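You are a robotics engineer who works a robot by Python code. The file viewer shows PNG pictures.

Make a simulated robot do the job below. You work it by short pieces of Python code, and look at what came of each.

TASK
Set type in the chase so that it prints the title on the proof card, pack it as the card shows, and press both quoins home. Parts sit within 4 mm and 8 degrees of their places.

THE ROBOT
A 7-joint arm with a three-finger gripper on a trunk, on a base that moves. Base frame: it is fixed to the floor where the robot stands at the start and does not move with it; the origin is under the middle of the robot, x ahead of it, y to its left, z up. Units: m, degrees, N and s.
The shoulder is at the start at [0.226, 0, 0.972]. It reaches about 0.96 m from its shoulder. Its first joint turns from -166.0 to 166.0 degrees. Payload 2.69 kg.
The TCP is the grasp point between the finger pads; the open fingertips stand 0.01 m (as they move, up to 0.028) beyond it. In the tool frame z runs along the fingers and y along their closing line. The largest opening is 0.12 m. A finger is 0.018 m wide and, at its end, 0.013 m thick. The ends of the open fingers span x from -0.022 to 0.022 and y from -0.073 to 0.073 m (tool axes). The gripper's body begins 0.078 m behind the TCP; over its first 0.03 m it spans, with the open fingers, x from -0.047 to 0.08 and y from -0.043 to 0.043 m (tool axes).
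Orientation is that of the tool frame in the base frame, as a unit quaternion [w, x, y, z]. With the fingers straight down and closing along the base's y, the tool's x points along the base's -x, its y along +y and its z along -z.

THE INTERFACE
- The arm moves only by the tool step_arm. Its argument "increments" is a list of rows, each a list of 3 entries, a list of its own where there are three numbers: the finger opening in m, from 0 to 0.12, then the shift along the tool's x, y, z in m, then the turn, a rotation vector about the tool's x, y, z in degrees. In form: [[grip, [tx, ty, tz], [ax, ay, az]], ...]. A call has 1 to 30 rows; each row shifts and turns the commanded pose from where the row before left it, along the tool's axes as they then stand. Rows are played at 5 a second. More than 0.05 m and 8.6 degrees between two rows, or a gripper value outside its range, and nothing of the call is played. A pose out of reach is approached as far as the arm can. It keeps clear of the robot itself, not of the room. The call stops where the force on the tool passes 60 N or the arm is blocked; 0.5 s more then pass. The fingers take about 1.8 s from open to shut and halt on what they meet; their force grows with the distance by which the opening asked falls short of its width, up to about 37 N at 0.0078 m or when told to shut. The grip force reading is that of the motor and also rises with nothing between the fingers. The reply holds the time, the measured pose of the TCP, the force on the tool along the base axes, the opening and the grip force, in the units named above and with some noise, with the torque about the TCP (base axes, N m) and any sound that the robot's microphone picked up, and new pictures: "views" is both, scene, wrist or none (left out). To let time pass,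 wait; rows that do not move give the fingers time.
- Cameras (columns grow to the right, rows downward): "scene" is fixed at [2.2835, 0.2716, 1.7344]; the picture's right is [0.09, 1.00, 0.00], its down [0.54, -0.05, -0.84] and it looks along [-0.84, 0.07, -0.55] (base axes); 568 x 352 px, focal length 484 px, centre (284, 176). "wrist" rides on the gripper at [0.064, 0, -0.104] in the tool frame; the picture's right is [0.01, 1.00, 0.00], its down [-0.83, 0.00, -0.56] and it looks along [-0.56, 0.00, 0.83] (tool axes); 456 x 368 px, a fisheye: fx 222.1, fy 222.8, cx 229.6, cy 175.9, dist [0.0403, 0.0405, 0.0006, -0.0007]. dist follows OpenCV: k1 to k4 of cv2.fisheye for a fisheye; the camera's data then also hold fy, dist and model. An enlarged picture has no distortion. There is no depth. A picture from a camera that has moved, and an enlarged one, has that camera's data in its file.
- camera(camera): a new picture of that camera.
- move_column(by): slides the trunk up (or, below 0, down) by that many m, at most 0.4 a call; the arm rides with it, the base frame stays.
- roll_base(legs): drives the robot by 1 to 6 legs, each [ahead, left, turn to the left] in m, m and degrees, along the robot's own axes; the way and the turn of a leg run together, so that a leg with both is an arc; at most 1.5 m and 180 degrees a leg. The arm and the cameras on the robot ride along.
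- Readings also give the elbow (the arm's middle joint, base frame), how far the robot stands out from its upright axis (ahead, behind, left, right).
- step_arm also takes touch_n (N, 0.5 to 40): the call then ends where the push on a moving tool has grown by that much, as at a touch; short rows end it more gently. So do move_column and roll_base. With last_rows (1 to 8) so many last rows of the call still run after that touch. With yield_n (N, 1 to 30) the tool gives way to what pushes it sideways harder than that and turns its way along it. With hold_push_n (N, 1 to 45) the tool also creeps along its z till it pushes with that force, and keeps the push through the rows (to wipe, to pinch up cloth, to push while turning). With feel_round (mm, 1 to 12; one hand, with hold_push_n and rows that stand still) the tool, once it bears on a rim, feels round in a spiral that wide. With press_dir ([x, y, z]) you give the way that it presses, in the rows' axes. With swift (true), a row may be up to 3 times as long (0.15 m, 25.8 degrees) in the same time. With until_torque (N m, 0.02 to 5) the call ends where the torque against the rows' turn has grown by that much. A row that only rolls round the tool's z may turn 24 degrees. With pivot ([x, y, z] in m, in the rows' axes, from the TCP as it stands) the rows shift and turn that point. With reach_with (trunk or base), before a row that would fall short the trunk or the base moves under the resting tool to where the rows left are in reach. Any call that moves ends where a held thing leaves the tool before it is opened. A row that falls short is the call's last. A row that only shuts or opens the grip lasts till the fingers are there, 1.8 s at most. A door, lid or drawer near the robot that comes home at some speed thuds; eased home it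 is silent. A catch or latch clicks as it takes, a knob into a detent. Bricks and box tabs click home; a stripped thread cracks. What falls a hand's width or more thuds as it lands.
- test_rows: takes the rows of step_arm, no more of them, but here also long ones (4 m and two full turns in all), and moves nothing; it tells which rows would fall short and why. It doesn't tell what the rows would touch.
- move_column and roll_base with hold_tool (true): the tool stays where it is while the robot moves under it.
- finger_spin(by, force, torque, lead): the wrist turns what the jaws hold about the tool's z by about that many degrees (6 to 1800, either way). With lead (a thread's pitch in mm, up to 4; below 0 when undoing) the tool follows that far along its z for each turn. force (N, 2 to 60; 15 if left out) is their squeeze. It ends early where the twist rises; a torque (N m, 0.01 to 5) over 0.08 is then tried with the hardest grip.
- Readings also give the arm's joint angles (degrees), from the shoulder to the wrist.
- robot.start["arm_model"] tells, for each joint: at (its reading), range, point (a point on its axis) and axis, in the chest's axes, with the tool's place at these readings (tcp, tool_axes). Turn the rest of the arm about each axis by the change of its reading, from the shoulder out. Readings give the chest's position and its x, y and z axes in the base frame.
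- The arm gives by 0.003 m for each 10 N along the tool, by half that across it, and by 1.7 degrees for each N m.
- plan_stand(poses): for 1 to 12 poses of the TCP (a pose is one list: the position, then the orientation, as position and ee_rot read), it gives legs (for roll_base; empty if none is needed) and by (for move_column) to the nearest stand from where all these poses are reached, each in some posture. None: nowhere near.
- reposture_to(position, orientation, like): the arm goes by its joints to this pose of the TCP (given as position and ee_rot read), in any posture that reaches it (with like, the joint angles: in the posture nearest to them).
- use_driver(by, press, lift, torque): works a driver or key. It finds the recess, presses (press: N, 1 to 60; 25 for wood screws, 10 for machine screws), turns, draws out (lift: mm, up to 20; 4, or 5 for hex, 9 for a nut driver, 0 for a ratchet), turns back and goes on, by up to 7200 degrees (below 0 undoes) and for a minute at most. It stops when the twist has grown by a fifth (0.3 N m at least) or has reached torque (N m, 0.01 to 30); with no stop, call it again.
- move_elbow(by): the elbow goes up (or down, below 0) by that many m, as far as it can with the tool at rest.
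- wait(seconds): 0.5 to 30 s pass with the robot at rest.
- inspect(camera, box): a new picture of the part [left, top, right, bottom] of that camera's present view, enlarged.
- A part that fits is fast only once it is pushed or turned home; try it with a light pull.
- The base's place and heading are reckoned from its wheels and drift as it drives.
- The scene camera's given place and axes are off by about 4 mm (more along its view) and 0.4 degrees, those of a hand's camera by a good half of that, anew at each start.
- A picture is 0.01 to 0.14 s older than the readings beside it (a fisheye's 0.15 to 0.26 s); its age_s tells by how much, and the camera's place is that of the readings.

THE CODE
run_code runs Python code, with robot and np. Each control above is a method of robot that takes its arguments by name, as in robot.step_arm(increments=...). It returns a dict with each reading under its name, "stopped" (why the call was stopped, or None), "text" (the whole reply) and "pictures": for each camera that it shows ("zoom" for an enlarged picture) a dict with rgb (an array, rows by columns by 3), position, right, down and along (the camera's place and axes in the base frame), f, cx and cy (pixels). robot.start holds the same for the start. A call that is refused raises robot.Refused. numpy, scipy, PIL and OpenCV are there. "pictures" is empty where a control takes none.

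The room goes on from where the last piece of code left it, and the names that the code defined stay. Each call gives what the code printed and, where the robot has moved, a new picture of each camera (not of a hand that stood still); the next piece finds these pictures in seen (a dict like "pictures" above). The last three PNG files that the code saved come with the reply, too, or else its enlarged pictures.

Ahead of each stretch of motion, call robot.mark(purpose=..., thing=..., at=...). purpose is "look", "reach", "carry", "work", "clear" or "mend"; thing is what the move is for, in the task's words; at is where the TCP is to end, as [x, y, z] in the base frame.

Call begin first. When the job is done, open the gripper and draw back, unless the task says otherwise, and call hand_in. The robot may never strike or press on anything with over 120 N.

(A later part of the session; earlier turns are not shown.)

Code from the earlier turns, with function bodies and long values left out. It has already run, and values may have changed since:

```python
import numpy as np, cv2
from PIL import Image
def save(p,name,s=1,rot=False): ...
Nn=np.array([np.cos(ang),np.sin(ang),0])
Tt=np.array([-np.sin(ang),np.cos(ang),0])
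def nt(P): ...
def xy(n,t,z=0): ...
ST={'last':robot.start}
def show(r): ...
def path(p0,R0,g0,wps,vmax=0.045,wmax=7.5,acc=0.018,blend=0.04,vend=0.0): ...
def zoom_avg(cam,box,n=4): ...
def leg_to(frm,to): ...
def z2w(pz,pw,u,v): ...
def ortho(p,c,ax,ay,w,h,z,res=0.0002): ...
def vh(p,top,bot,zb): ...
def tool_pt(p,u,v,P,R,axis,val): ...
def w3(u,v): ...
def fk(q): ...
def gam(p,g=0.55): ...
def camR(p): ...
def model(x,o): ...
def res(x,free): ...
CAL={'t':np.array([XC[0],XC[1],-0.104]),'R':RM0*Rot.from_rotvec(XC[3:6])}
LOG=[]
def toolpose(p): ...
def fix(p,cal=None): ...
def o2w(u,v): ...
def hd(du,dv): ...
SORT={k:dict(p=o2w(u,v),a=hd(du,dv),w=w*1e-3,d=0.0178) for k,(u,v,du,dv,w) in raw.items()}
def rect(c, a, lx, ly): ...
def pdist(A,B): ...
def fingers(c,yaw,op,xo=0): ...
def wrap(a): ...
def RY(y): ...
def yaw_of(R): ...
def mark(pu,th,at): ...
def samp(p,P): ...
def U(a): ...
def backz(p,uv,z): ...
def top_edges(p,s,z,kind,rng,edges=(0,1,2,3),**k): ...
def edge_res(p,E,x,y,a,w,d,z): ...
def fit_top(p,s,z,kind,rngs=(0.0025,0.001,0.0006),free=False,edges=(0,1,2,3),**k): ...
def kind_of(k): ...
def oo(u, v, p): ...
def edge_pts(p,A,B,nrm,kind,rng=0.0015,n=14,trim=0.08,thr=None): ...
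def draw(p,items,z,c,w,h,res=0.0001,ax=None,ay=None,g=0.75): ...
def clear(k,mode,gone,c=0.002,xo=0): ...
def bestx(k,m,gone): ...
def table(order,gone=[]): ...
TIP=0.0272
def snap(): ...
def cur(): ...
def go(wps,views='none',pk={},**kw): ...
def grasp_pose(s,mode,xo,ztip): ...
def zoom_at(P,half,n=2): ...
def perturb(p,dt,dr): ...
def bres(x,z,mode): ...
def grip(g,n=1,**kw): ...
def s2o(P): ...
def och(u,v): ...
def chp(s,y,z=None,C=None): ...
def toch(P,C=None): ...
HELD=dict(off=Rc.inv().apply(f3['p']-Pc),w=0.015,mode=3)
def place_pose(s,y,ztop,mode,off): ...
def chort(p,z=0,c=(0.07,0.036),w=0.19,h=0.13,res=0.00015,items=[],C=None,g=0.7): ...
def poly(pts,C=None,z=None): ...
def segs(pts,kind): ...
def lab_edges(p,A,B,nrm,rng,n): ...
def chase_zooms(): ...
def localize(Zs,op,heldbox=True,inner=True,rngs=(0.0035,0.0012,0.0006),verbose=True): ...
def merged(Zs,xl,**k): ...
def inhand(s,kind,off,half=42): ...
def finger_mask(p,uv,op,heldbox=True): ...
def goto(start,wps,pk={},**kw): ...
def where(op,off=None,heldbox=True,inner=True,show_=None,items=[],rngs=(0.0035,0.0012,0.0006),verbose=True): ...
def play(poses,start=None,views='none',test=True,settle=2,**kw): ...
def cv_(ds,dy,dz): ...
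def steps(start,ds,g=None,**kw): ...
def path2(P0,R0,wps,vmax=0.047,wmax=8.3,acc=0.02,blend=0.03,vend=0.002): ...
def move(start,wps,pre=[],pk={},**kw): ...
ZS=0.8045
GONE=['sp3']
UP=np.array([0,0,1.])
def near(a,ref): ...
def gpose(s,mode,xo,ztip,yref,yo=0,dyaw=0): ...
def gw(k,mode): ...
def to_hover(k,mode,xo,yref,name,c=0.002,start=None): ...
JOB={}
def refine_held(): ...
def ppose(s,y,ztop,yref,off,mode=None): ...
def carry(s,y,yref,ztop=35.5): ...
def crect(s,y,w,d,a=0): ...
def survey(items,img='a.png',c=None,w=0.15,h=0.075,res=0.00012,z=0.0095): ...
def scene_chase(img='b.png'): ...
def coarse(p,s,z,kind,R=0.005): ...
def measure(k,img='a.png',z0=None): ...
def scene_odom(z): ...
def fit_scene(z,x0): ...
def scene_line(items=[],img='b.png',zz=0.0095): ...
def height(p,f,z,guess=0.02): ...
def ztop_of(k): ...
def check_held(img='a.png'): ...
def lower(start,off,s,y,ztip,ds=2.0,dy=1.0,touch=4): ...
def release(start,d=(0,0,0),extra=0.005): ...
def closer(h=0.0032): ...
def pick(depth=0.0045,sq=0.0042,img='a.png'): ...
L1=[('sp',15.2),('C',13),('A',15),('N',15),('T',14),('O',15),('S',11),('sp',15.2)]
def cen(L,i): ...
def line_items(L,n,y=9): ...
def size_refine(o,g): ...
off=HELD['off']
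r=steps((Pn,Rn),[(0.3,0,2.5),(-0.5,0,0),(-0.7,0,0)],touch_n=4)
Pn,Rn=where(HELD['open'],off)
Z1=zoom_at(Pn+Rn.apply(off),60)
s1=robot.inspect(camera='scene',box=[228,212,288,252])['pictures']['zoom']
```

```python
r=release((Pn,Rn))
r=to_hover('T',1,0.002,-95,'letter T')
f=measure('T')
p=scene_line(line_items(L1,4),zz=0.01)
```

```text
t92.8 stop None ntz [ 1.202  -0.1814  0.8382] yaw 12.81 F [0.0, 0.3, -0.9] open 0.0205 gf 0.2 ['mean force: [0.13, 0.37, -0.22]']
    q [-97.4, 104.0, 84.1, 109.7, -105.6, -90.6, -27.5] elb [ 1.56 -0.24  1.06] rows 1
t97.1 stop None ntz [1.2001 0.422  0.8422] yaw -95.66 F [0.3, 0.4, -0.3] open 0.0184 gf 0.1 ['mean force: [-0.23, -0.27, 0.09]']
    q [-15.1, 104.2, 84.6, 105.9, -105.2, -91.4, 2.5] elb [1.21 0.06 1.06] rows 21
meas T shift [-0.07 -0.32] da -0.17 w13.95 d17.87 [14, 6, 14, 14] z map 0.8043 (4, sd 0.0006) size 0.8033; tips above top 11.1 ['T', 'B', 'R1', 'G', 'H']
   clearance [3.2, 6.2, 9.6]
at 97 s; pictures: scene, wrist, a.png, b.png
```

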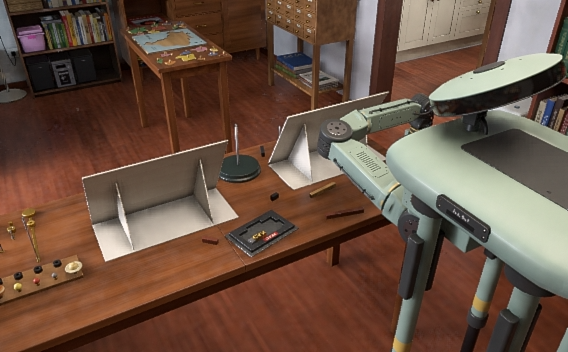

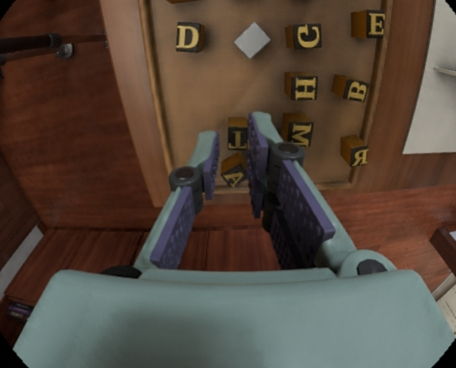

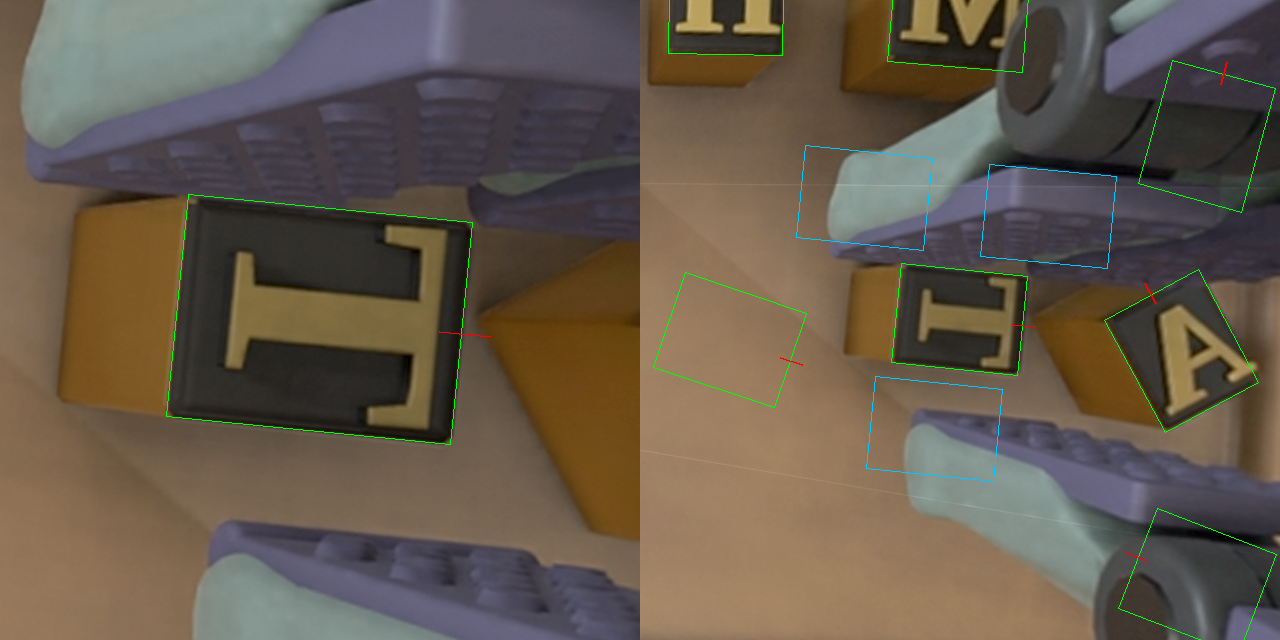

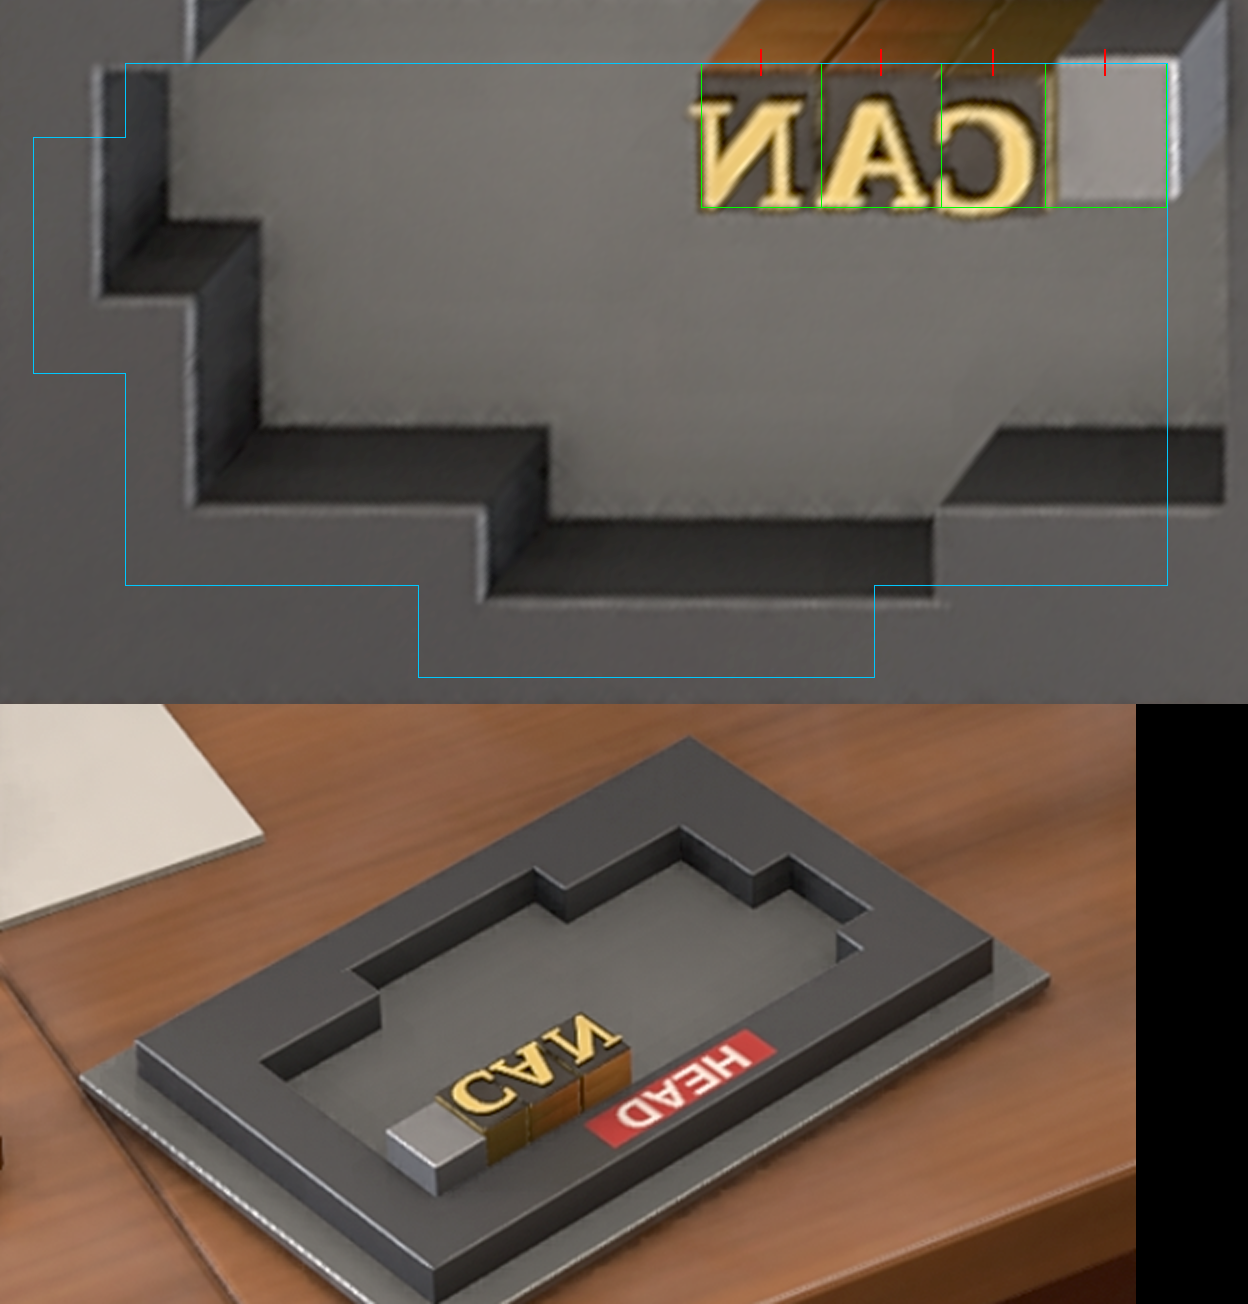

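```python
Wa=fix(zoom_avg('wrist',[140,0,290,130],2));Wb=fix(zoom_avg('wrist',[270,0,420,190],2))
sh=JOB['f']['p']-SORT['T']['p']
it=[dict(o,p=o['p']+sh) for j,o in SORT.items() if j not in GONE]
im=np.maximum(draw(Wa,it,JOB['z'],xy(1.165,0.385),0.22,0.18,0.00018),draw(Wb,it,JOB['z'],xy(1.165,0.385),0.22,0.18,0.00018));save(im,'a.png');save(Wa,'b.png',2,True)
```

```text
at 97 s; pictures: a.png, b.png
```

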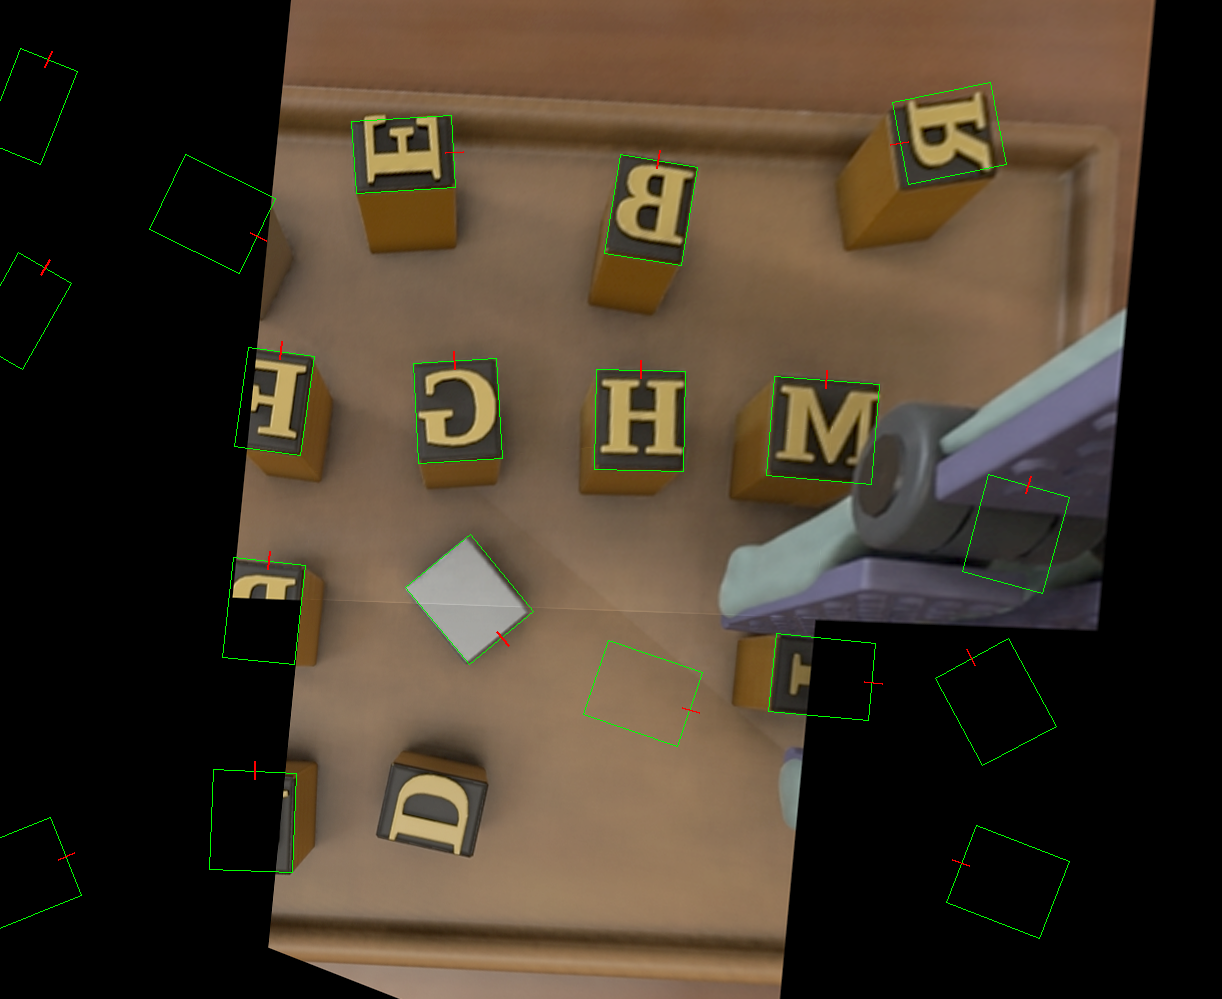

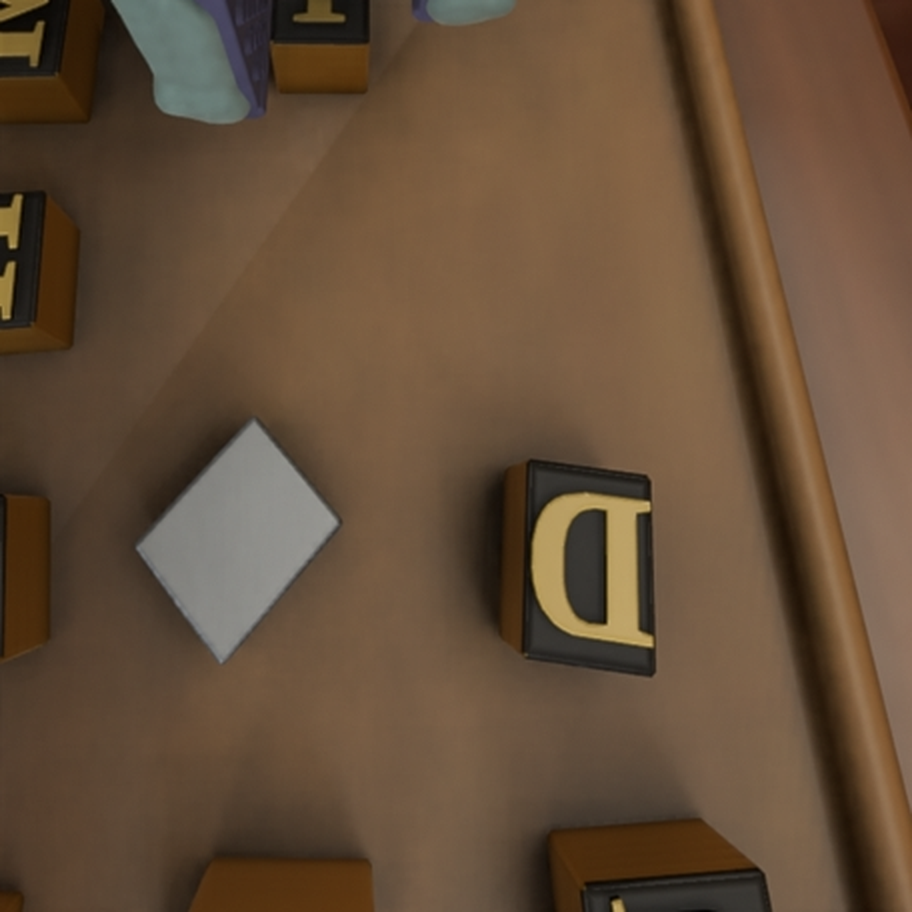

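```python
import glob,os
fs=sorted(glob.glob('*.png'),key=os.path.getmtime);print(len(fs));print([f for f in fs if 'zoom' not in f][-45:])
sc=[f for f in fs if 'scene' in f][-6:]
ims=[np.array(Image.open(f).convert('RGB').crop((345,150,410,210)).resize((390,360),Image.LANCZOS)) for f in sc];print(sc)
save(np.vstack([np.hstack(ims[:3]),np.hstack(ims[3:6])]),'a.png')
p0=np.array(LOG[-7][0]['position'])
for r,p in LOG[-9:]: print(r['time_s'],nt(r['position']).round(4),r['chest position'],r['joint angles'])
```

```text
3
['c.png', 'a.png', 'b.png']
[]
Traceback (most recent call last):
  File "code55", line 6, in <module>
    save(np.vstack([np.hstack(ims[:3]),np.hstack(ims[3:6])]),'a.png')
                    ~~~~~~~~~^^^^^^^^^
ValueError: need at least one array to concatenate
at 97 s; pictures: none, as the robot has not moved
```

```python
Dg=dict(SORT['D'],p=xy(1.165,0.385)+(432-611)*0.00018*Tt+(809-500)*0.00018*Nn+[0,0,JOB['z']],a=SORT['D']['a']+5)
g=fit_top(Wa,coarse(Wa,Dg,JOB['z'],'ink',0.002),JOB['z'],'ink',rngs=(0.0015,0.001,0.0005),free=True);print(g['a'],g['w'],g['d'],g['n'],nt(g['p']-sh))
SORT['D'].update(p=g['p']-sh,a=g['a'])
for j in('R1',):
    g=JOB['got'][j];SORT[j].update(p=g['p']-sh,a=g['a'])
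ZT=0.90;SCN=[]
def to_hover(k,mode,xo,yref,name,c=0.002,start=None,yo=0,dyaw=0):
    start=start or cur();P,y=gpose(SORT[k],mode,xo,ZS+0.013,yref,yo,dyaw);op=gw(k,mode)+2*c+0.0005
    JOB.clear();JOB.update(k=k,mode=mode,xo=xo,yref=y,op=op,name=name,yo=yo,dyaw=dyaw)
    mark('reach',name,P-0.0175*UP);p0=start[0]
    r=move(start,[(np.r_[p0[:2],ZT],ST['yaw'],ST['g']),(np.r_[P[:2],ZT],y,op),(P,y,op)],pk=dict(blend=0.022,acc=0.016));JOB['op']=r['opening']+0.0002
    return r
def carry(s,y,yref,ztop=37):
    start=cur();p0=start[0];P,yw=ppose(s,y,ztop,yref,HELD['off'])
    mark('carry',JOB['name'],P-0.018*UP)
    r=move(start,[(np.r_[p0[:2],ZT],ST['yaw'],HELD['g']),(np.r_[P[:2],ZT],yw,HELD['g']),(P,yw,HELD['g'])],pk=dict(blend=0.022,acc=0.016))
    SCN.append(robot.inspect(camera='scene',box=[345,150,440,210])['pictures']['zoom']);return r
ok=pick(depth=0.004);print(ok)
if ok:
    r=carry(cen(L1,4)+3,11,-167);check_held()
    Pn,Rn=where(HELD['open'],HELD['off'])
    survey(line_items(L1,4),'b.png',z=0.01);save(SCN[-1],'c.png',1.5)
```

```text
102.23191391955811 0.013999685079362235 0.017976097151006315 [14, 14, 14, 12] [1.22085104 0.35310993 0.8045    ]
t98.6 stop None ntz [1.1963 0.4214 0.8277] yaw -95.66 F [-0.2, -0.2, -0.7] open 0.0184 gf 0.1 []
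    q [-15.5, 102.9, 85.8, 106.7, -103.2, -90.2, 2.3] elb [1.21 0.06 1.05] rows 6
t99.6 stop None F [0.1, -0.3, -1.1] T [-0.02, 0.03, 0.02] open 0.0139 gf 17.2 []
in hand [-2.31 -0.03 23.2 ] da 0.16 w 13.95 d 17.91 [14, 4, 14, 0] 0.0
   refined [-2.25  0.   23.09] depth 4.1
True
t104.1 stop None ntz [ 1.1986 -0.1653  0.8554] yaw -167.35 F [-0.6, -0.1, -0.2] open 0.0139 gf 17.2 ['mean force: [-0.14, 0.0, -0.75]']
    q [-94.9, 99.3, 78.1, 110.1, -103.2, -98.2, 148.6] elb [ 1.54 -0.25  1.03] rows 22
   slip 0.10 mm (14)
loc: tcp corr [ 0.02  0.44 -0.69] rot [-0.26 -0.18  0.02] n 325 mad 0.09 
   tcp in chase [67.06 13.61 58.93] yaw 90.25 tilt [0.56 0.14] held top [66.98 11.14 35.86]
at 104 s; pictures: scene, wrist, a.png, b.png, c.png
```

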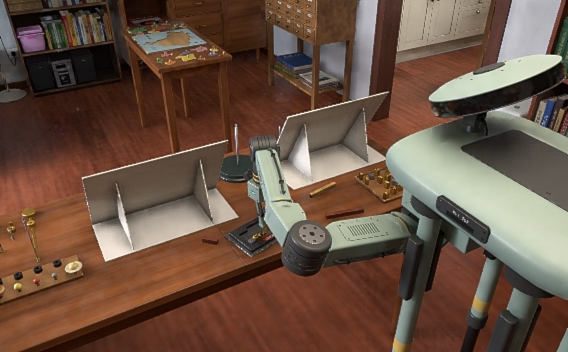

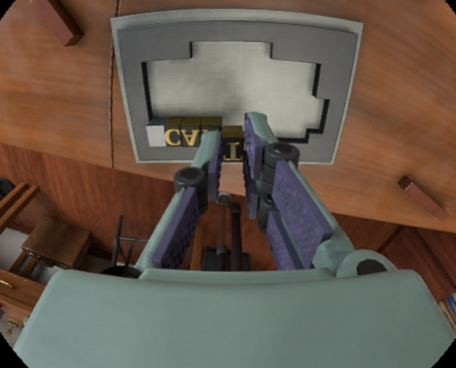

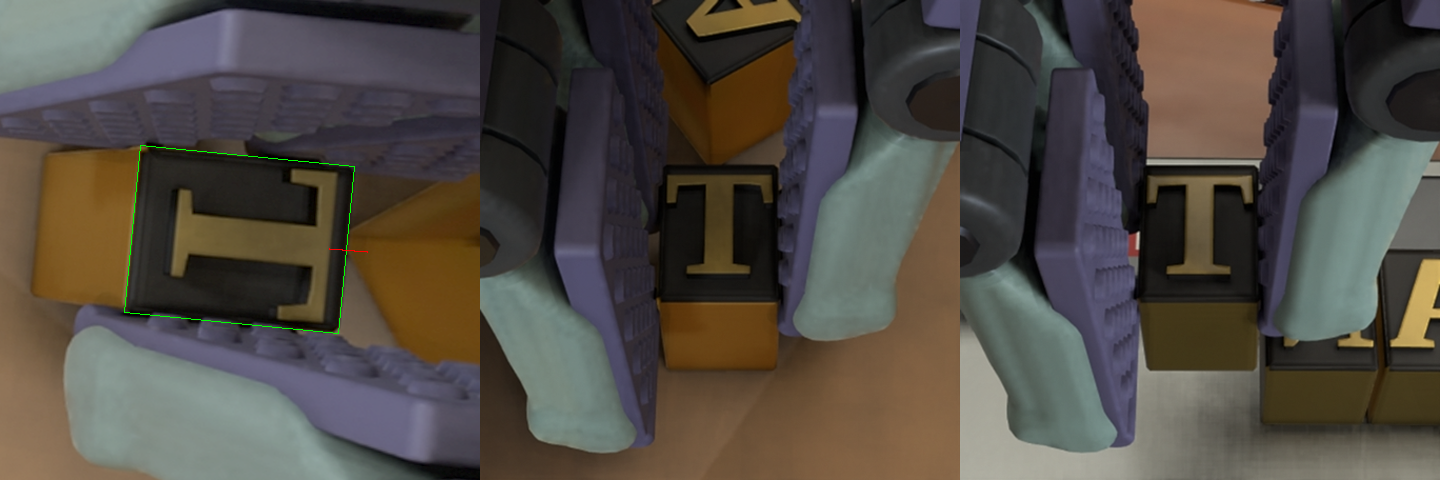

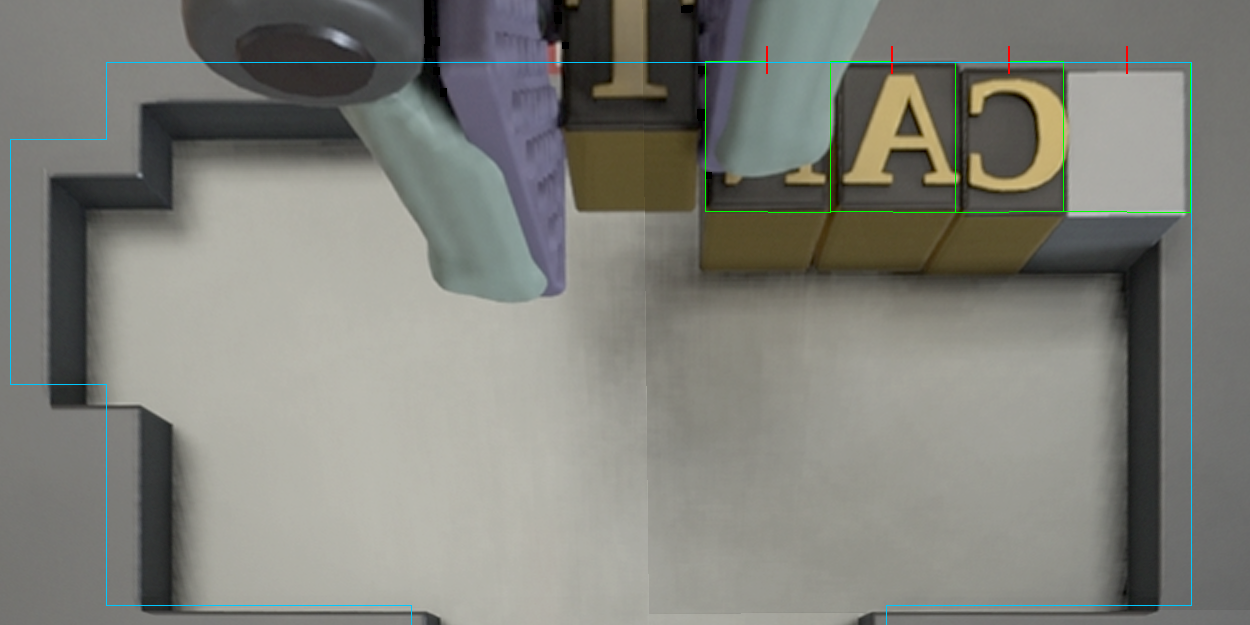

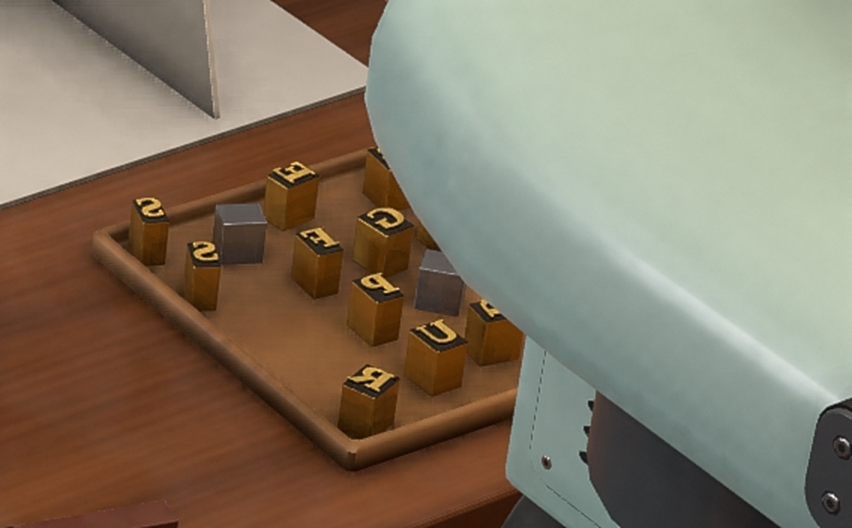

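```python
def place(s,y,ztip=14.9,ds=3.0,dy=1.0,inner=True,tol=(1.0,1.2)):
    off=HELD['off'];r=lower(ST['loc'],off,s,y,ztip,ds=ds,dy=dy)
    Pn,Rn=where(HELD['open'],off,inner=inner);h=toch(Pn+Rn.apply(off))*1e3
    Z=zoom_at(Pn+Rn.apply(off),60,1);ST['Zp']=Z
    good=r['stopped'] is None and abs(h[0]-s-0.2)<tol[0] and abs(h[1]-y)<tol[1] and abs(r['wrist_force'][2])<2.2
    if not good: save(Z,'c.png',1.5,True);print('NOT as planned')
    return good
if place(cen(L1,4)-0.1,9.7):
    r=release(ST['loc'])
    r=to_hover('O',2,0,-201,'letter O')
    f=measure('O')
    p=scene_line(line_items(L1,5),zz=0.01)
```

```text
t106.1 stop None ntz [ 1.2006 -0.1652  0.8376] yaw -167.64 F [0.6, 0.3, -1.1] open 0.0139 gf 17.1 ['mean force: [-0.19, 0.18, -0.39]']
    q [-95.8, 97.4, 79.1, 111.6, -101.1, -96.9, 148.7] elb [ 1.55 -0.25  1.02] rows 9
loc: tcp corr [-1.04  0.71  0.01] rot [-0.18 -0.18  0.03] n 278 mad 0.09 
   tcp in chase [65.69 11.94 41.79] yaw 89.98 tilt [-0.19 -0.02] held top [65.73  9.75 18.7 ]
t106.7 stop None ntz [ 1.2005 -0.1652  0.8377] yaw -167.63 F [0.2, 0.6, -0.1] open 0.0182 gf 0.1 ['mean force: [0.39, 0.3, -0.32]']
    q [-95.8, 97.4, 79.1, 111.6, -101.1, -96.9, 148.7] elb [ 1.55 -0.25  1.02] rows 1
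t111.4 stop None ntz [1.2368 0.4556 0.8446] yaw 158.74 F [-0.1, 0.1, 0.3] open 0.0226 gf 0.2 ['mean force: [-0.61, 0.37, -0.32]']
    q [-9.8, 106.0, 85.2, 106.5, -106.6, -89.9, 102.1] elb [1.21 0.09 1.07] rows 23
meas O shift [ 1.   -0.94] da -0.03 w14.92 d17.93 [14, 8, 14, 14] z map 0.8041 (3, sd 0.0004) size 0.8035; tips above top 13.5 ['O', 'M', 'A2', 'A3']
   clearance [8.8]
at 111 s; pictures: scene, wrist, a.png, b.png
```

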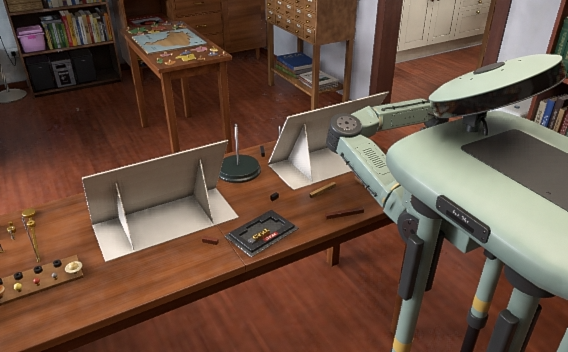

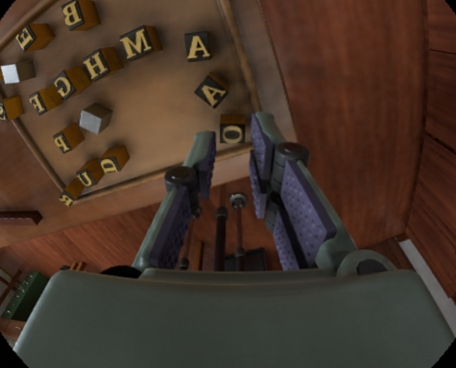

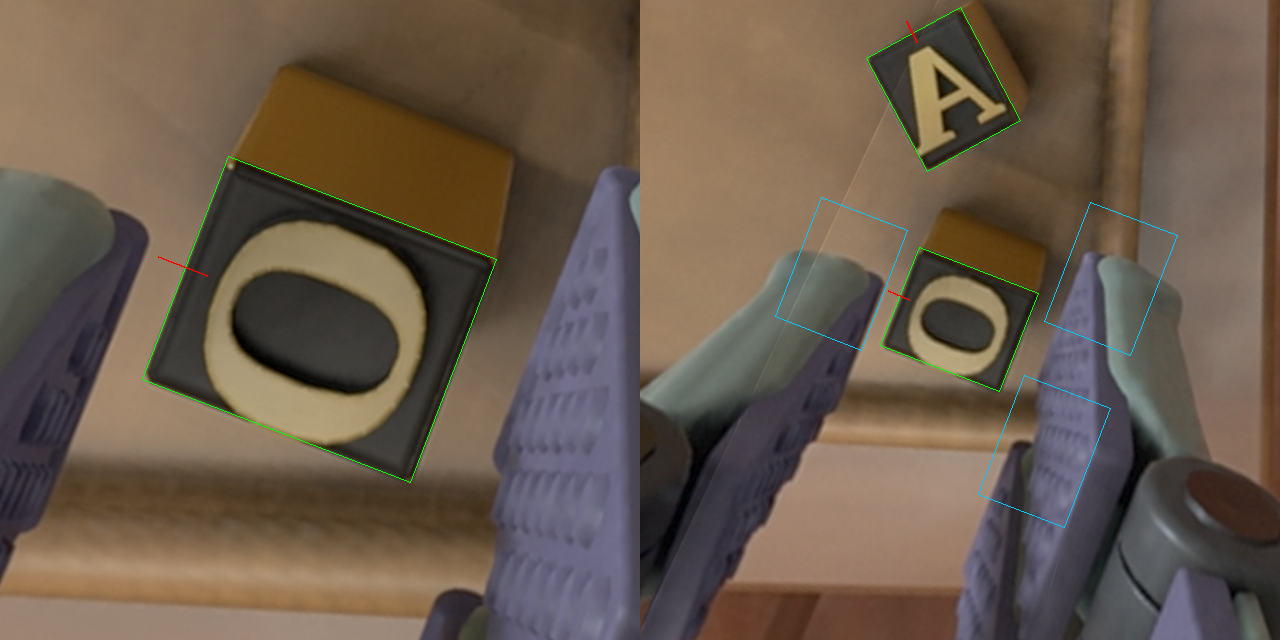

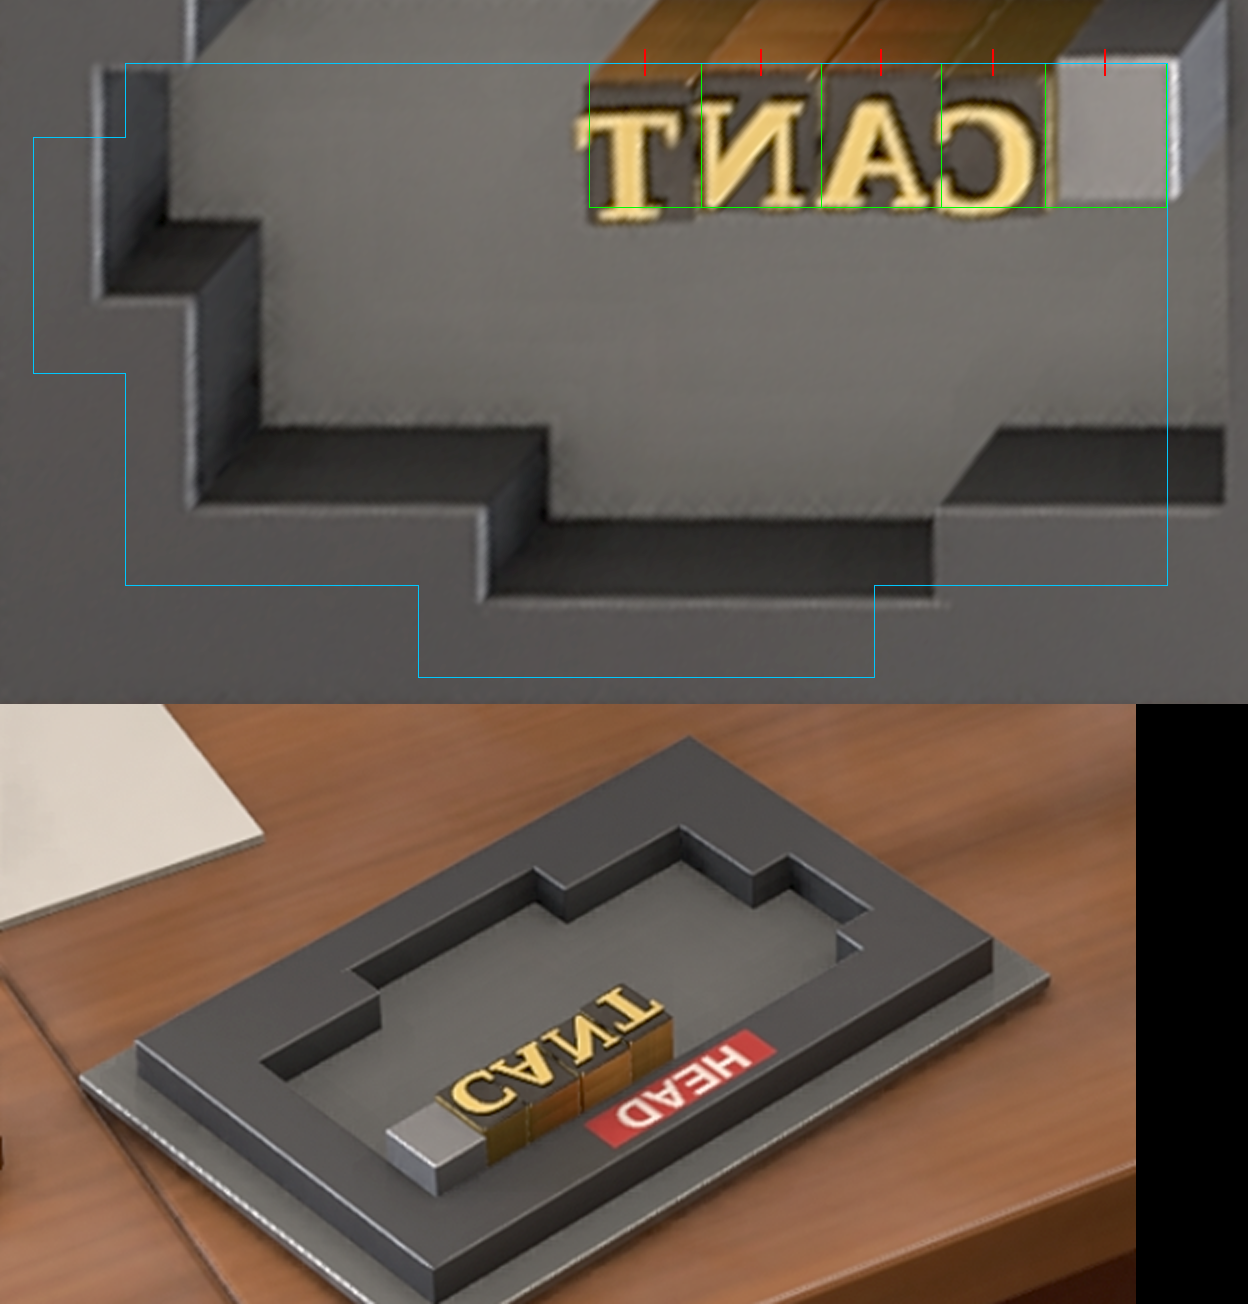

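```python
fl=[f for d in('/usr/share/fonts','/usr/local/share/fonts') for f in glob.glob(d+'/**/*.?tf',recursive=True)];print(len(fl),[os.path.basename(f) for f in fl][:40])
def upright(k,n=4,res=0.00003):
    f=JOB['f'];Z=zoom_at(f['p'],38,n);zz=JOB['z']+0.0016
    return ortho(Z,f['p'],U(f['a']-90),-U(f['a']),0.018,0.02,zz,res)
im=upright('O');m=im[...,0].astype(float)
c=cv2.findContours((cv2.GaussianBlur(m,(0,0),2)>(np.percentile(m,85)+60)/2).astype(np.uint8),cv2.RETR_CCOMP,cv2.CHAIN_APPROX_NONE)[0]
for q in sorted(c,key=cv2.contourArea)[::-1][:4]:
    M=cv2.moments(q);print(cv2.boundingRect(q),round(M['m10']/M['m00'],1),round(M['m01']/M['m00'],1),M['m00'])
save(np.hstack([im,im[::-1,::-1]]),'a.png')
```

```text
0 []
(0, 0, 510, 551) 250.3 292.1 200574.5
(180, 149, 227, 364) 292.8 330.1 69059.0
(115, 632, 240, 34) 233.7 648.8 7080.0
(546, 39, 53, 13) 567.8 44.5 294.5
at 111 s; pictures: a.png
```

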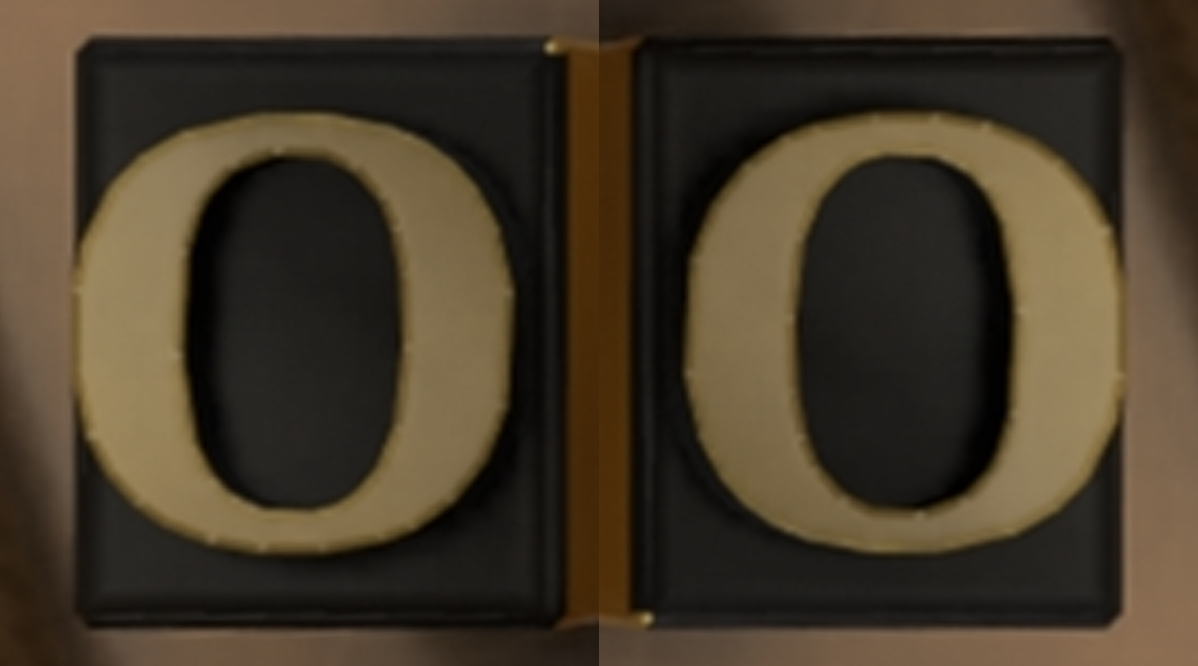

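```python
XB=0.00045
def fetch(s,y,yref,items,depth=0.004,inner=True,ds=3):
    ok=pick(depth=depth);print(ok)
    if ok:
        HELD['off']=HELD['off']+[XB,0,0]
        r=carry(s+ds,y,yref);check_held()
        where(HELD['open'],HELD['off'],inner=inner)
        survey(items,'b.png',z=0.01)
    return ok
fetch(cen(L1,5),10.7,-77,line_items(L1,5))
```

```text
t112.8 stop None ntz [1.2341 0.4552 0.8276] yaw 158.75 F [1.7, 0.3, -0.3] open 0.0226 gf 0.0 []
    q [-9.6, 104.4, 86.7, 106.9, -104.7, -89.0, 102.1] elb [1.21 0.09 1.06] rows 6
t113.8 stop None F [-0.1, -0.5, -0.8] T [0.0, -0.02, 0.0] open 0.0182 gf 17.8 []
in hand [-1.03  0.02 23.2 ] da 0.19 w 14.94 d 17.93 [0, 8, 4, 14] 0.0
   refined [-0.98  0.   23.1 ] depth 4.1
True
t118.9 stop None ntz [ 1.1971 -0.1492  0.8582] yaw -77.62 F [-0.4, -0.3, 0.1] open 0.0182 gf 17.5 ['mean force: [0.11, -0.42, -0.96]']
    q [-95.1, 102.1, 79.0, 112.3, -105.2, -95.4, 56.8] elb [ 1.55 -0.24  1.05] rows 25
   slip -0.05 mm (14)
loc: tcp corr [-0.04 -0.37 -1.35] rot [ 0.03 -0.54  0.17] n 237 mad 0.10 
   tcp in chase [83.12 10.84 61.07] yaw -179.86 tilt [ 0.44 -0.25] held top [83.46 10.76 37.96]
at 119 s; pictures: scene, wrist, a.png, b.png
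```

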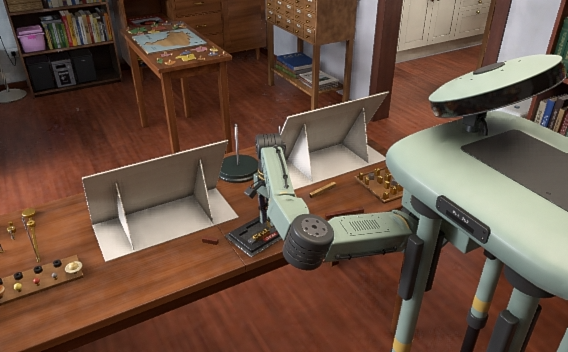

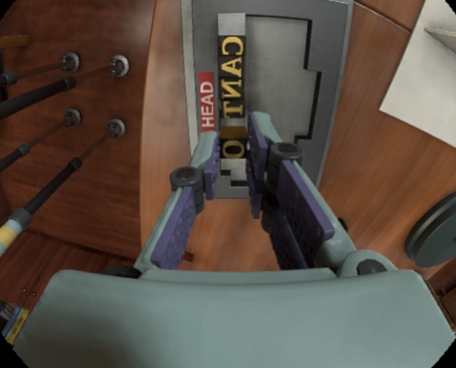

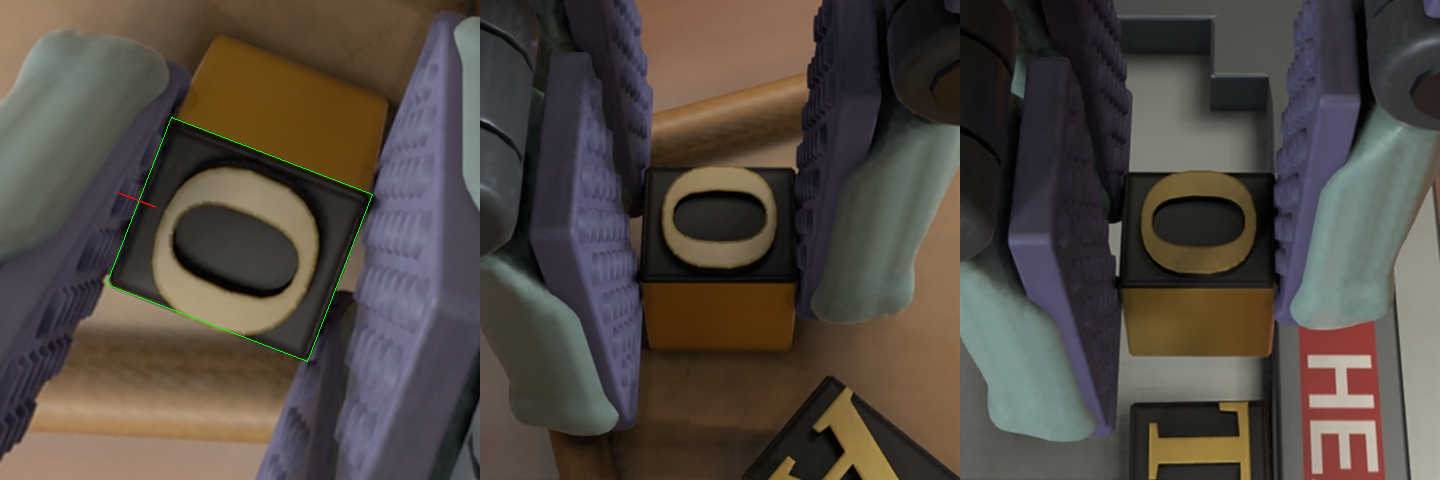

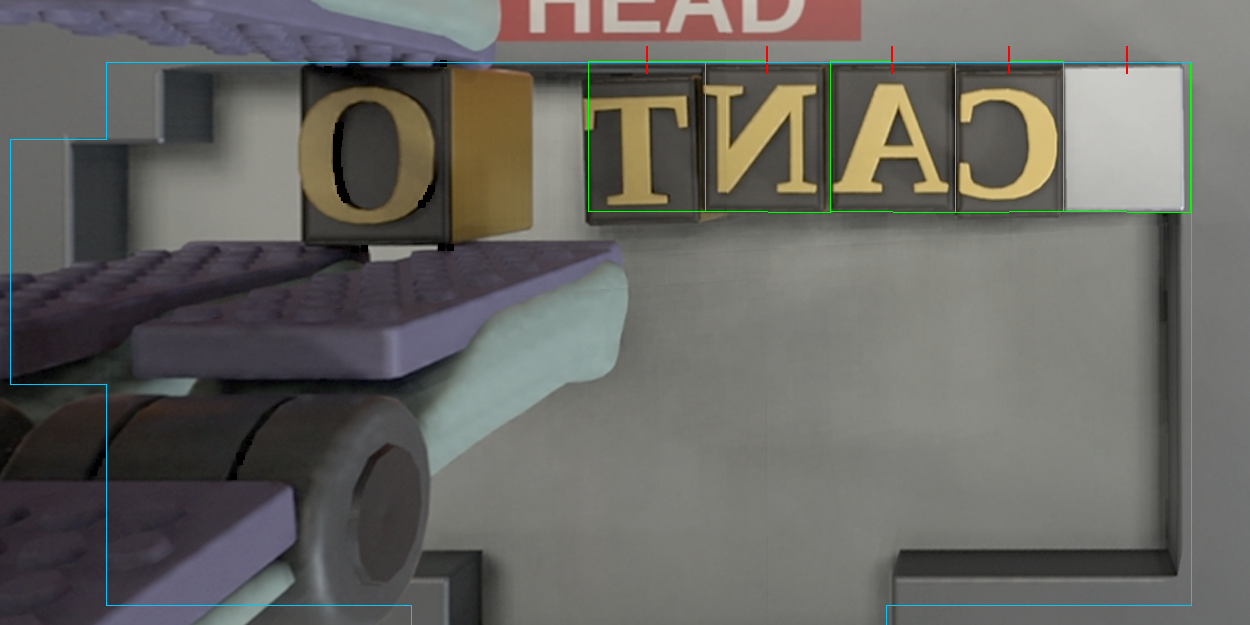

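```python
if place(cen(L1,5)+0.1,9.6):
    r=release(ST['loc'])
    r=to_hover('S2',1,0.002,-30,'letter S')
    f=measure('S2')
    p=scene_line(line_items(L1,6),zz=0.01)
    im=upright('S2');save(np.hstack([im,im[::-1,::-1]]),'c.png');IMS2=im
```

```text
t120.9 stop None ntz [ 1.2013 -0.1518  0.8395] yaw -77.60 F [0.4, 0.0, -0.8] open 0.0182 gf 17.4 ['mean force: [-0.61, 0.19, -0.63]']
    q [-95.7, 100.0, 80.4, 113.0, -103.4, -94.3, 57.2] elb [ 1.55 -0.25  1.04] rows 9
loc: tcp corr [-0.54  1.5  -1.66] rot [-0.09 -0.15  0.06] n 221 mad 0.09 
   tcp in chase [79.16  9.13 42.04] yaw -179.95 tilt [-0.37  0.29] held top [79.87  9.18 18.94]
t121.5 stop None ntz [ 1.2012 -0.1531  0.8384] yaw -77.50 F [0.5, 0.6, -0.1] open 0.0237 gf 0.6 ['mean force: [-0.03, 0.06, -0.1]']
    q [-95.8, 100.1, 80.4, 113.2, -103.1, -94.2, 57.1] elb [ 1.55 -0.25  1.04] rows 1
t125.4 stop None ntz [1.1335 0.2785 0.8461] yaw -29.82 F [0.0, -0.4, 0.0] open 0.0158 gf 0.0 ['mean force: [0.44, 0.01, -0.46]']
    q [-36.9, 108.1, 85.7, 109.7, -108.5, -88.0, -45.0] elb [ 1.26 -0.06  1.08] rows 19
meas S2 shift [-0.62 -0.97] da -0.18 w10.59 d17.96 [14, 10, 14, 14] z map 0.8056 (8, sd 0.0029) size 0.8046; tips above top 13.7 ['S2', 'G', 'H', 'P', 'U']
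   clearance [3.2, 17.3, 19.6]
at 125 s; pictures: scene, wrist, a.png, b.png, c.png
```

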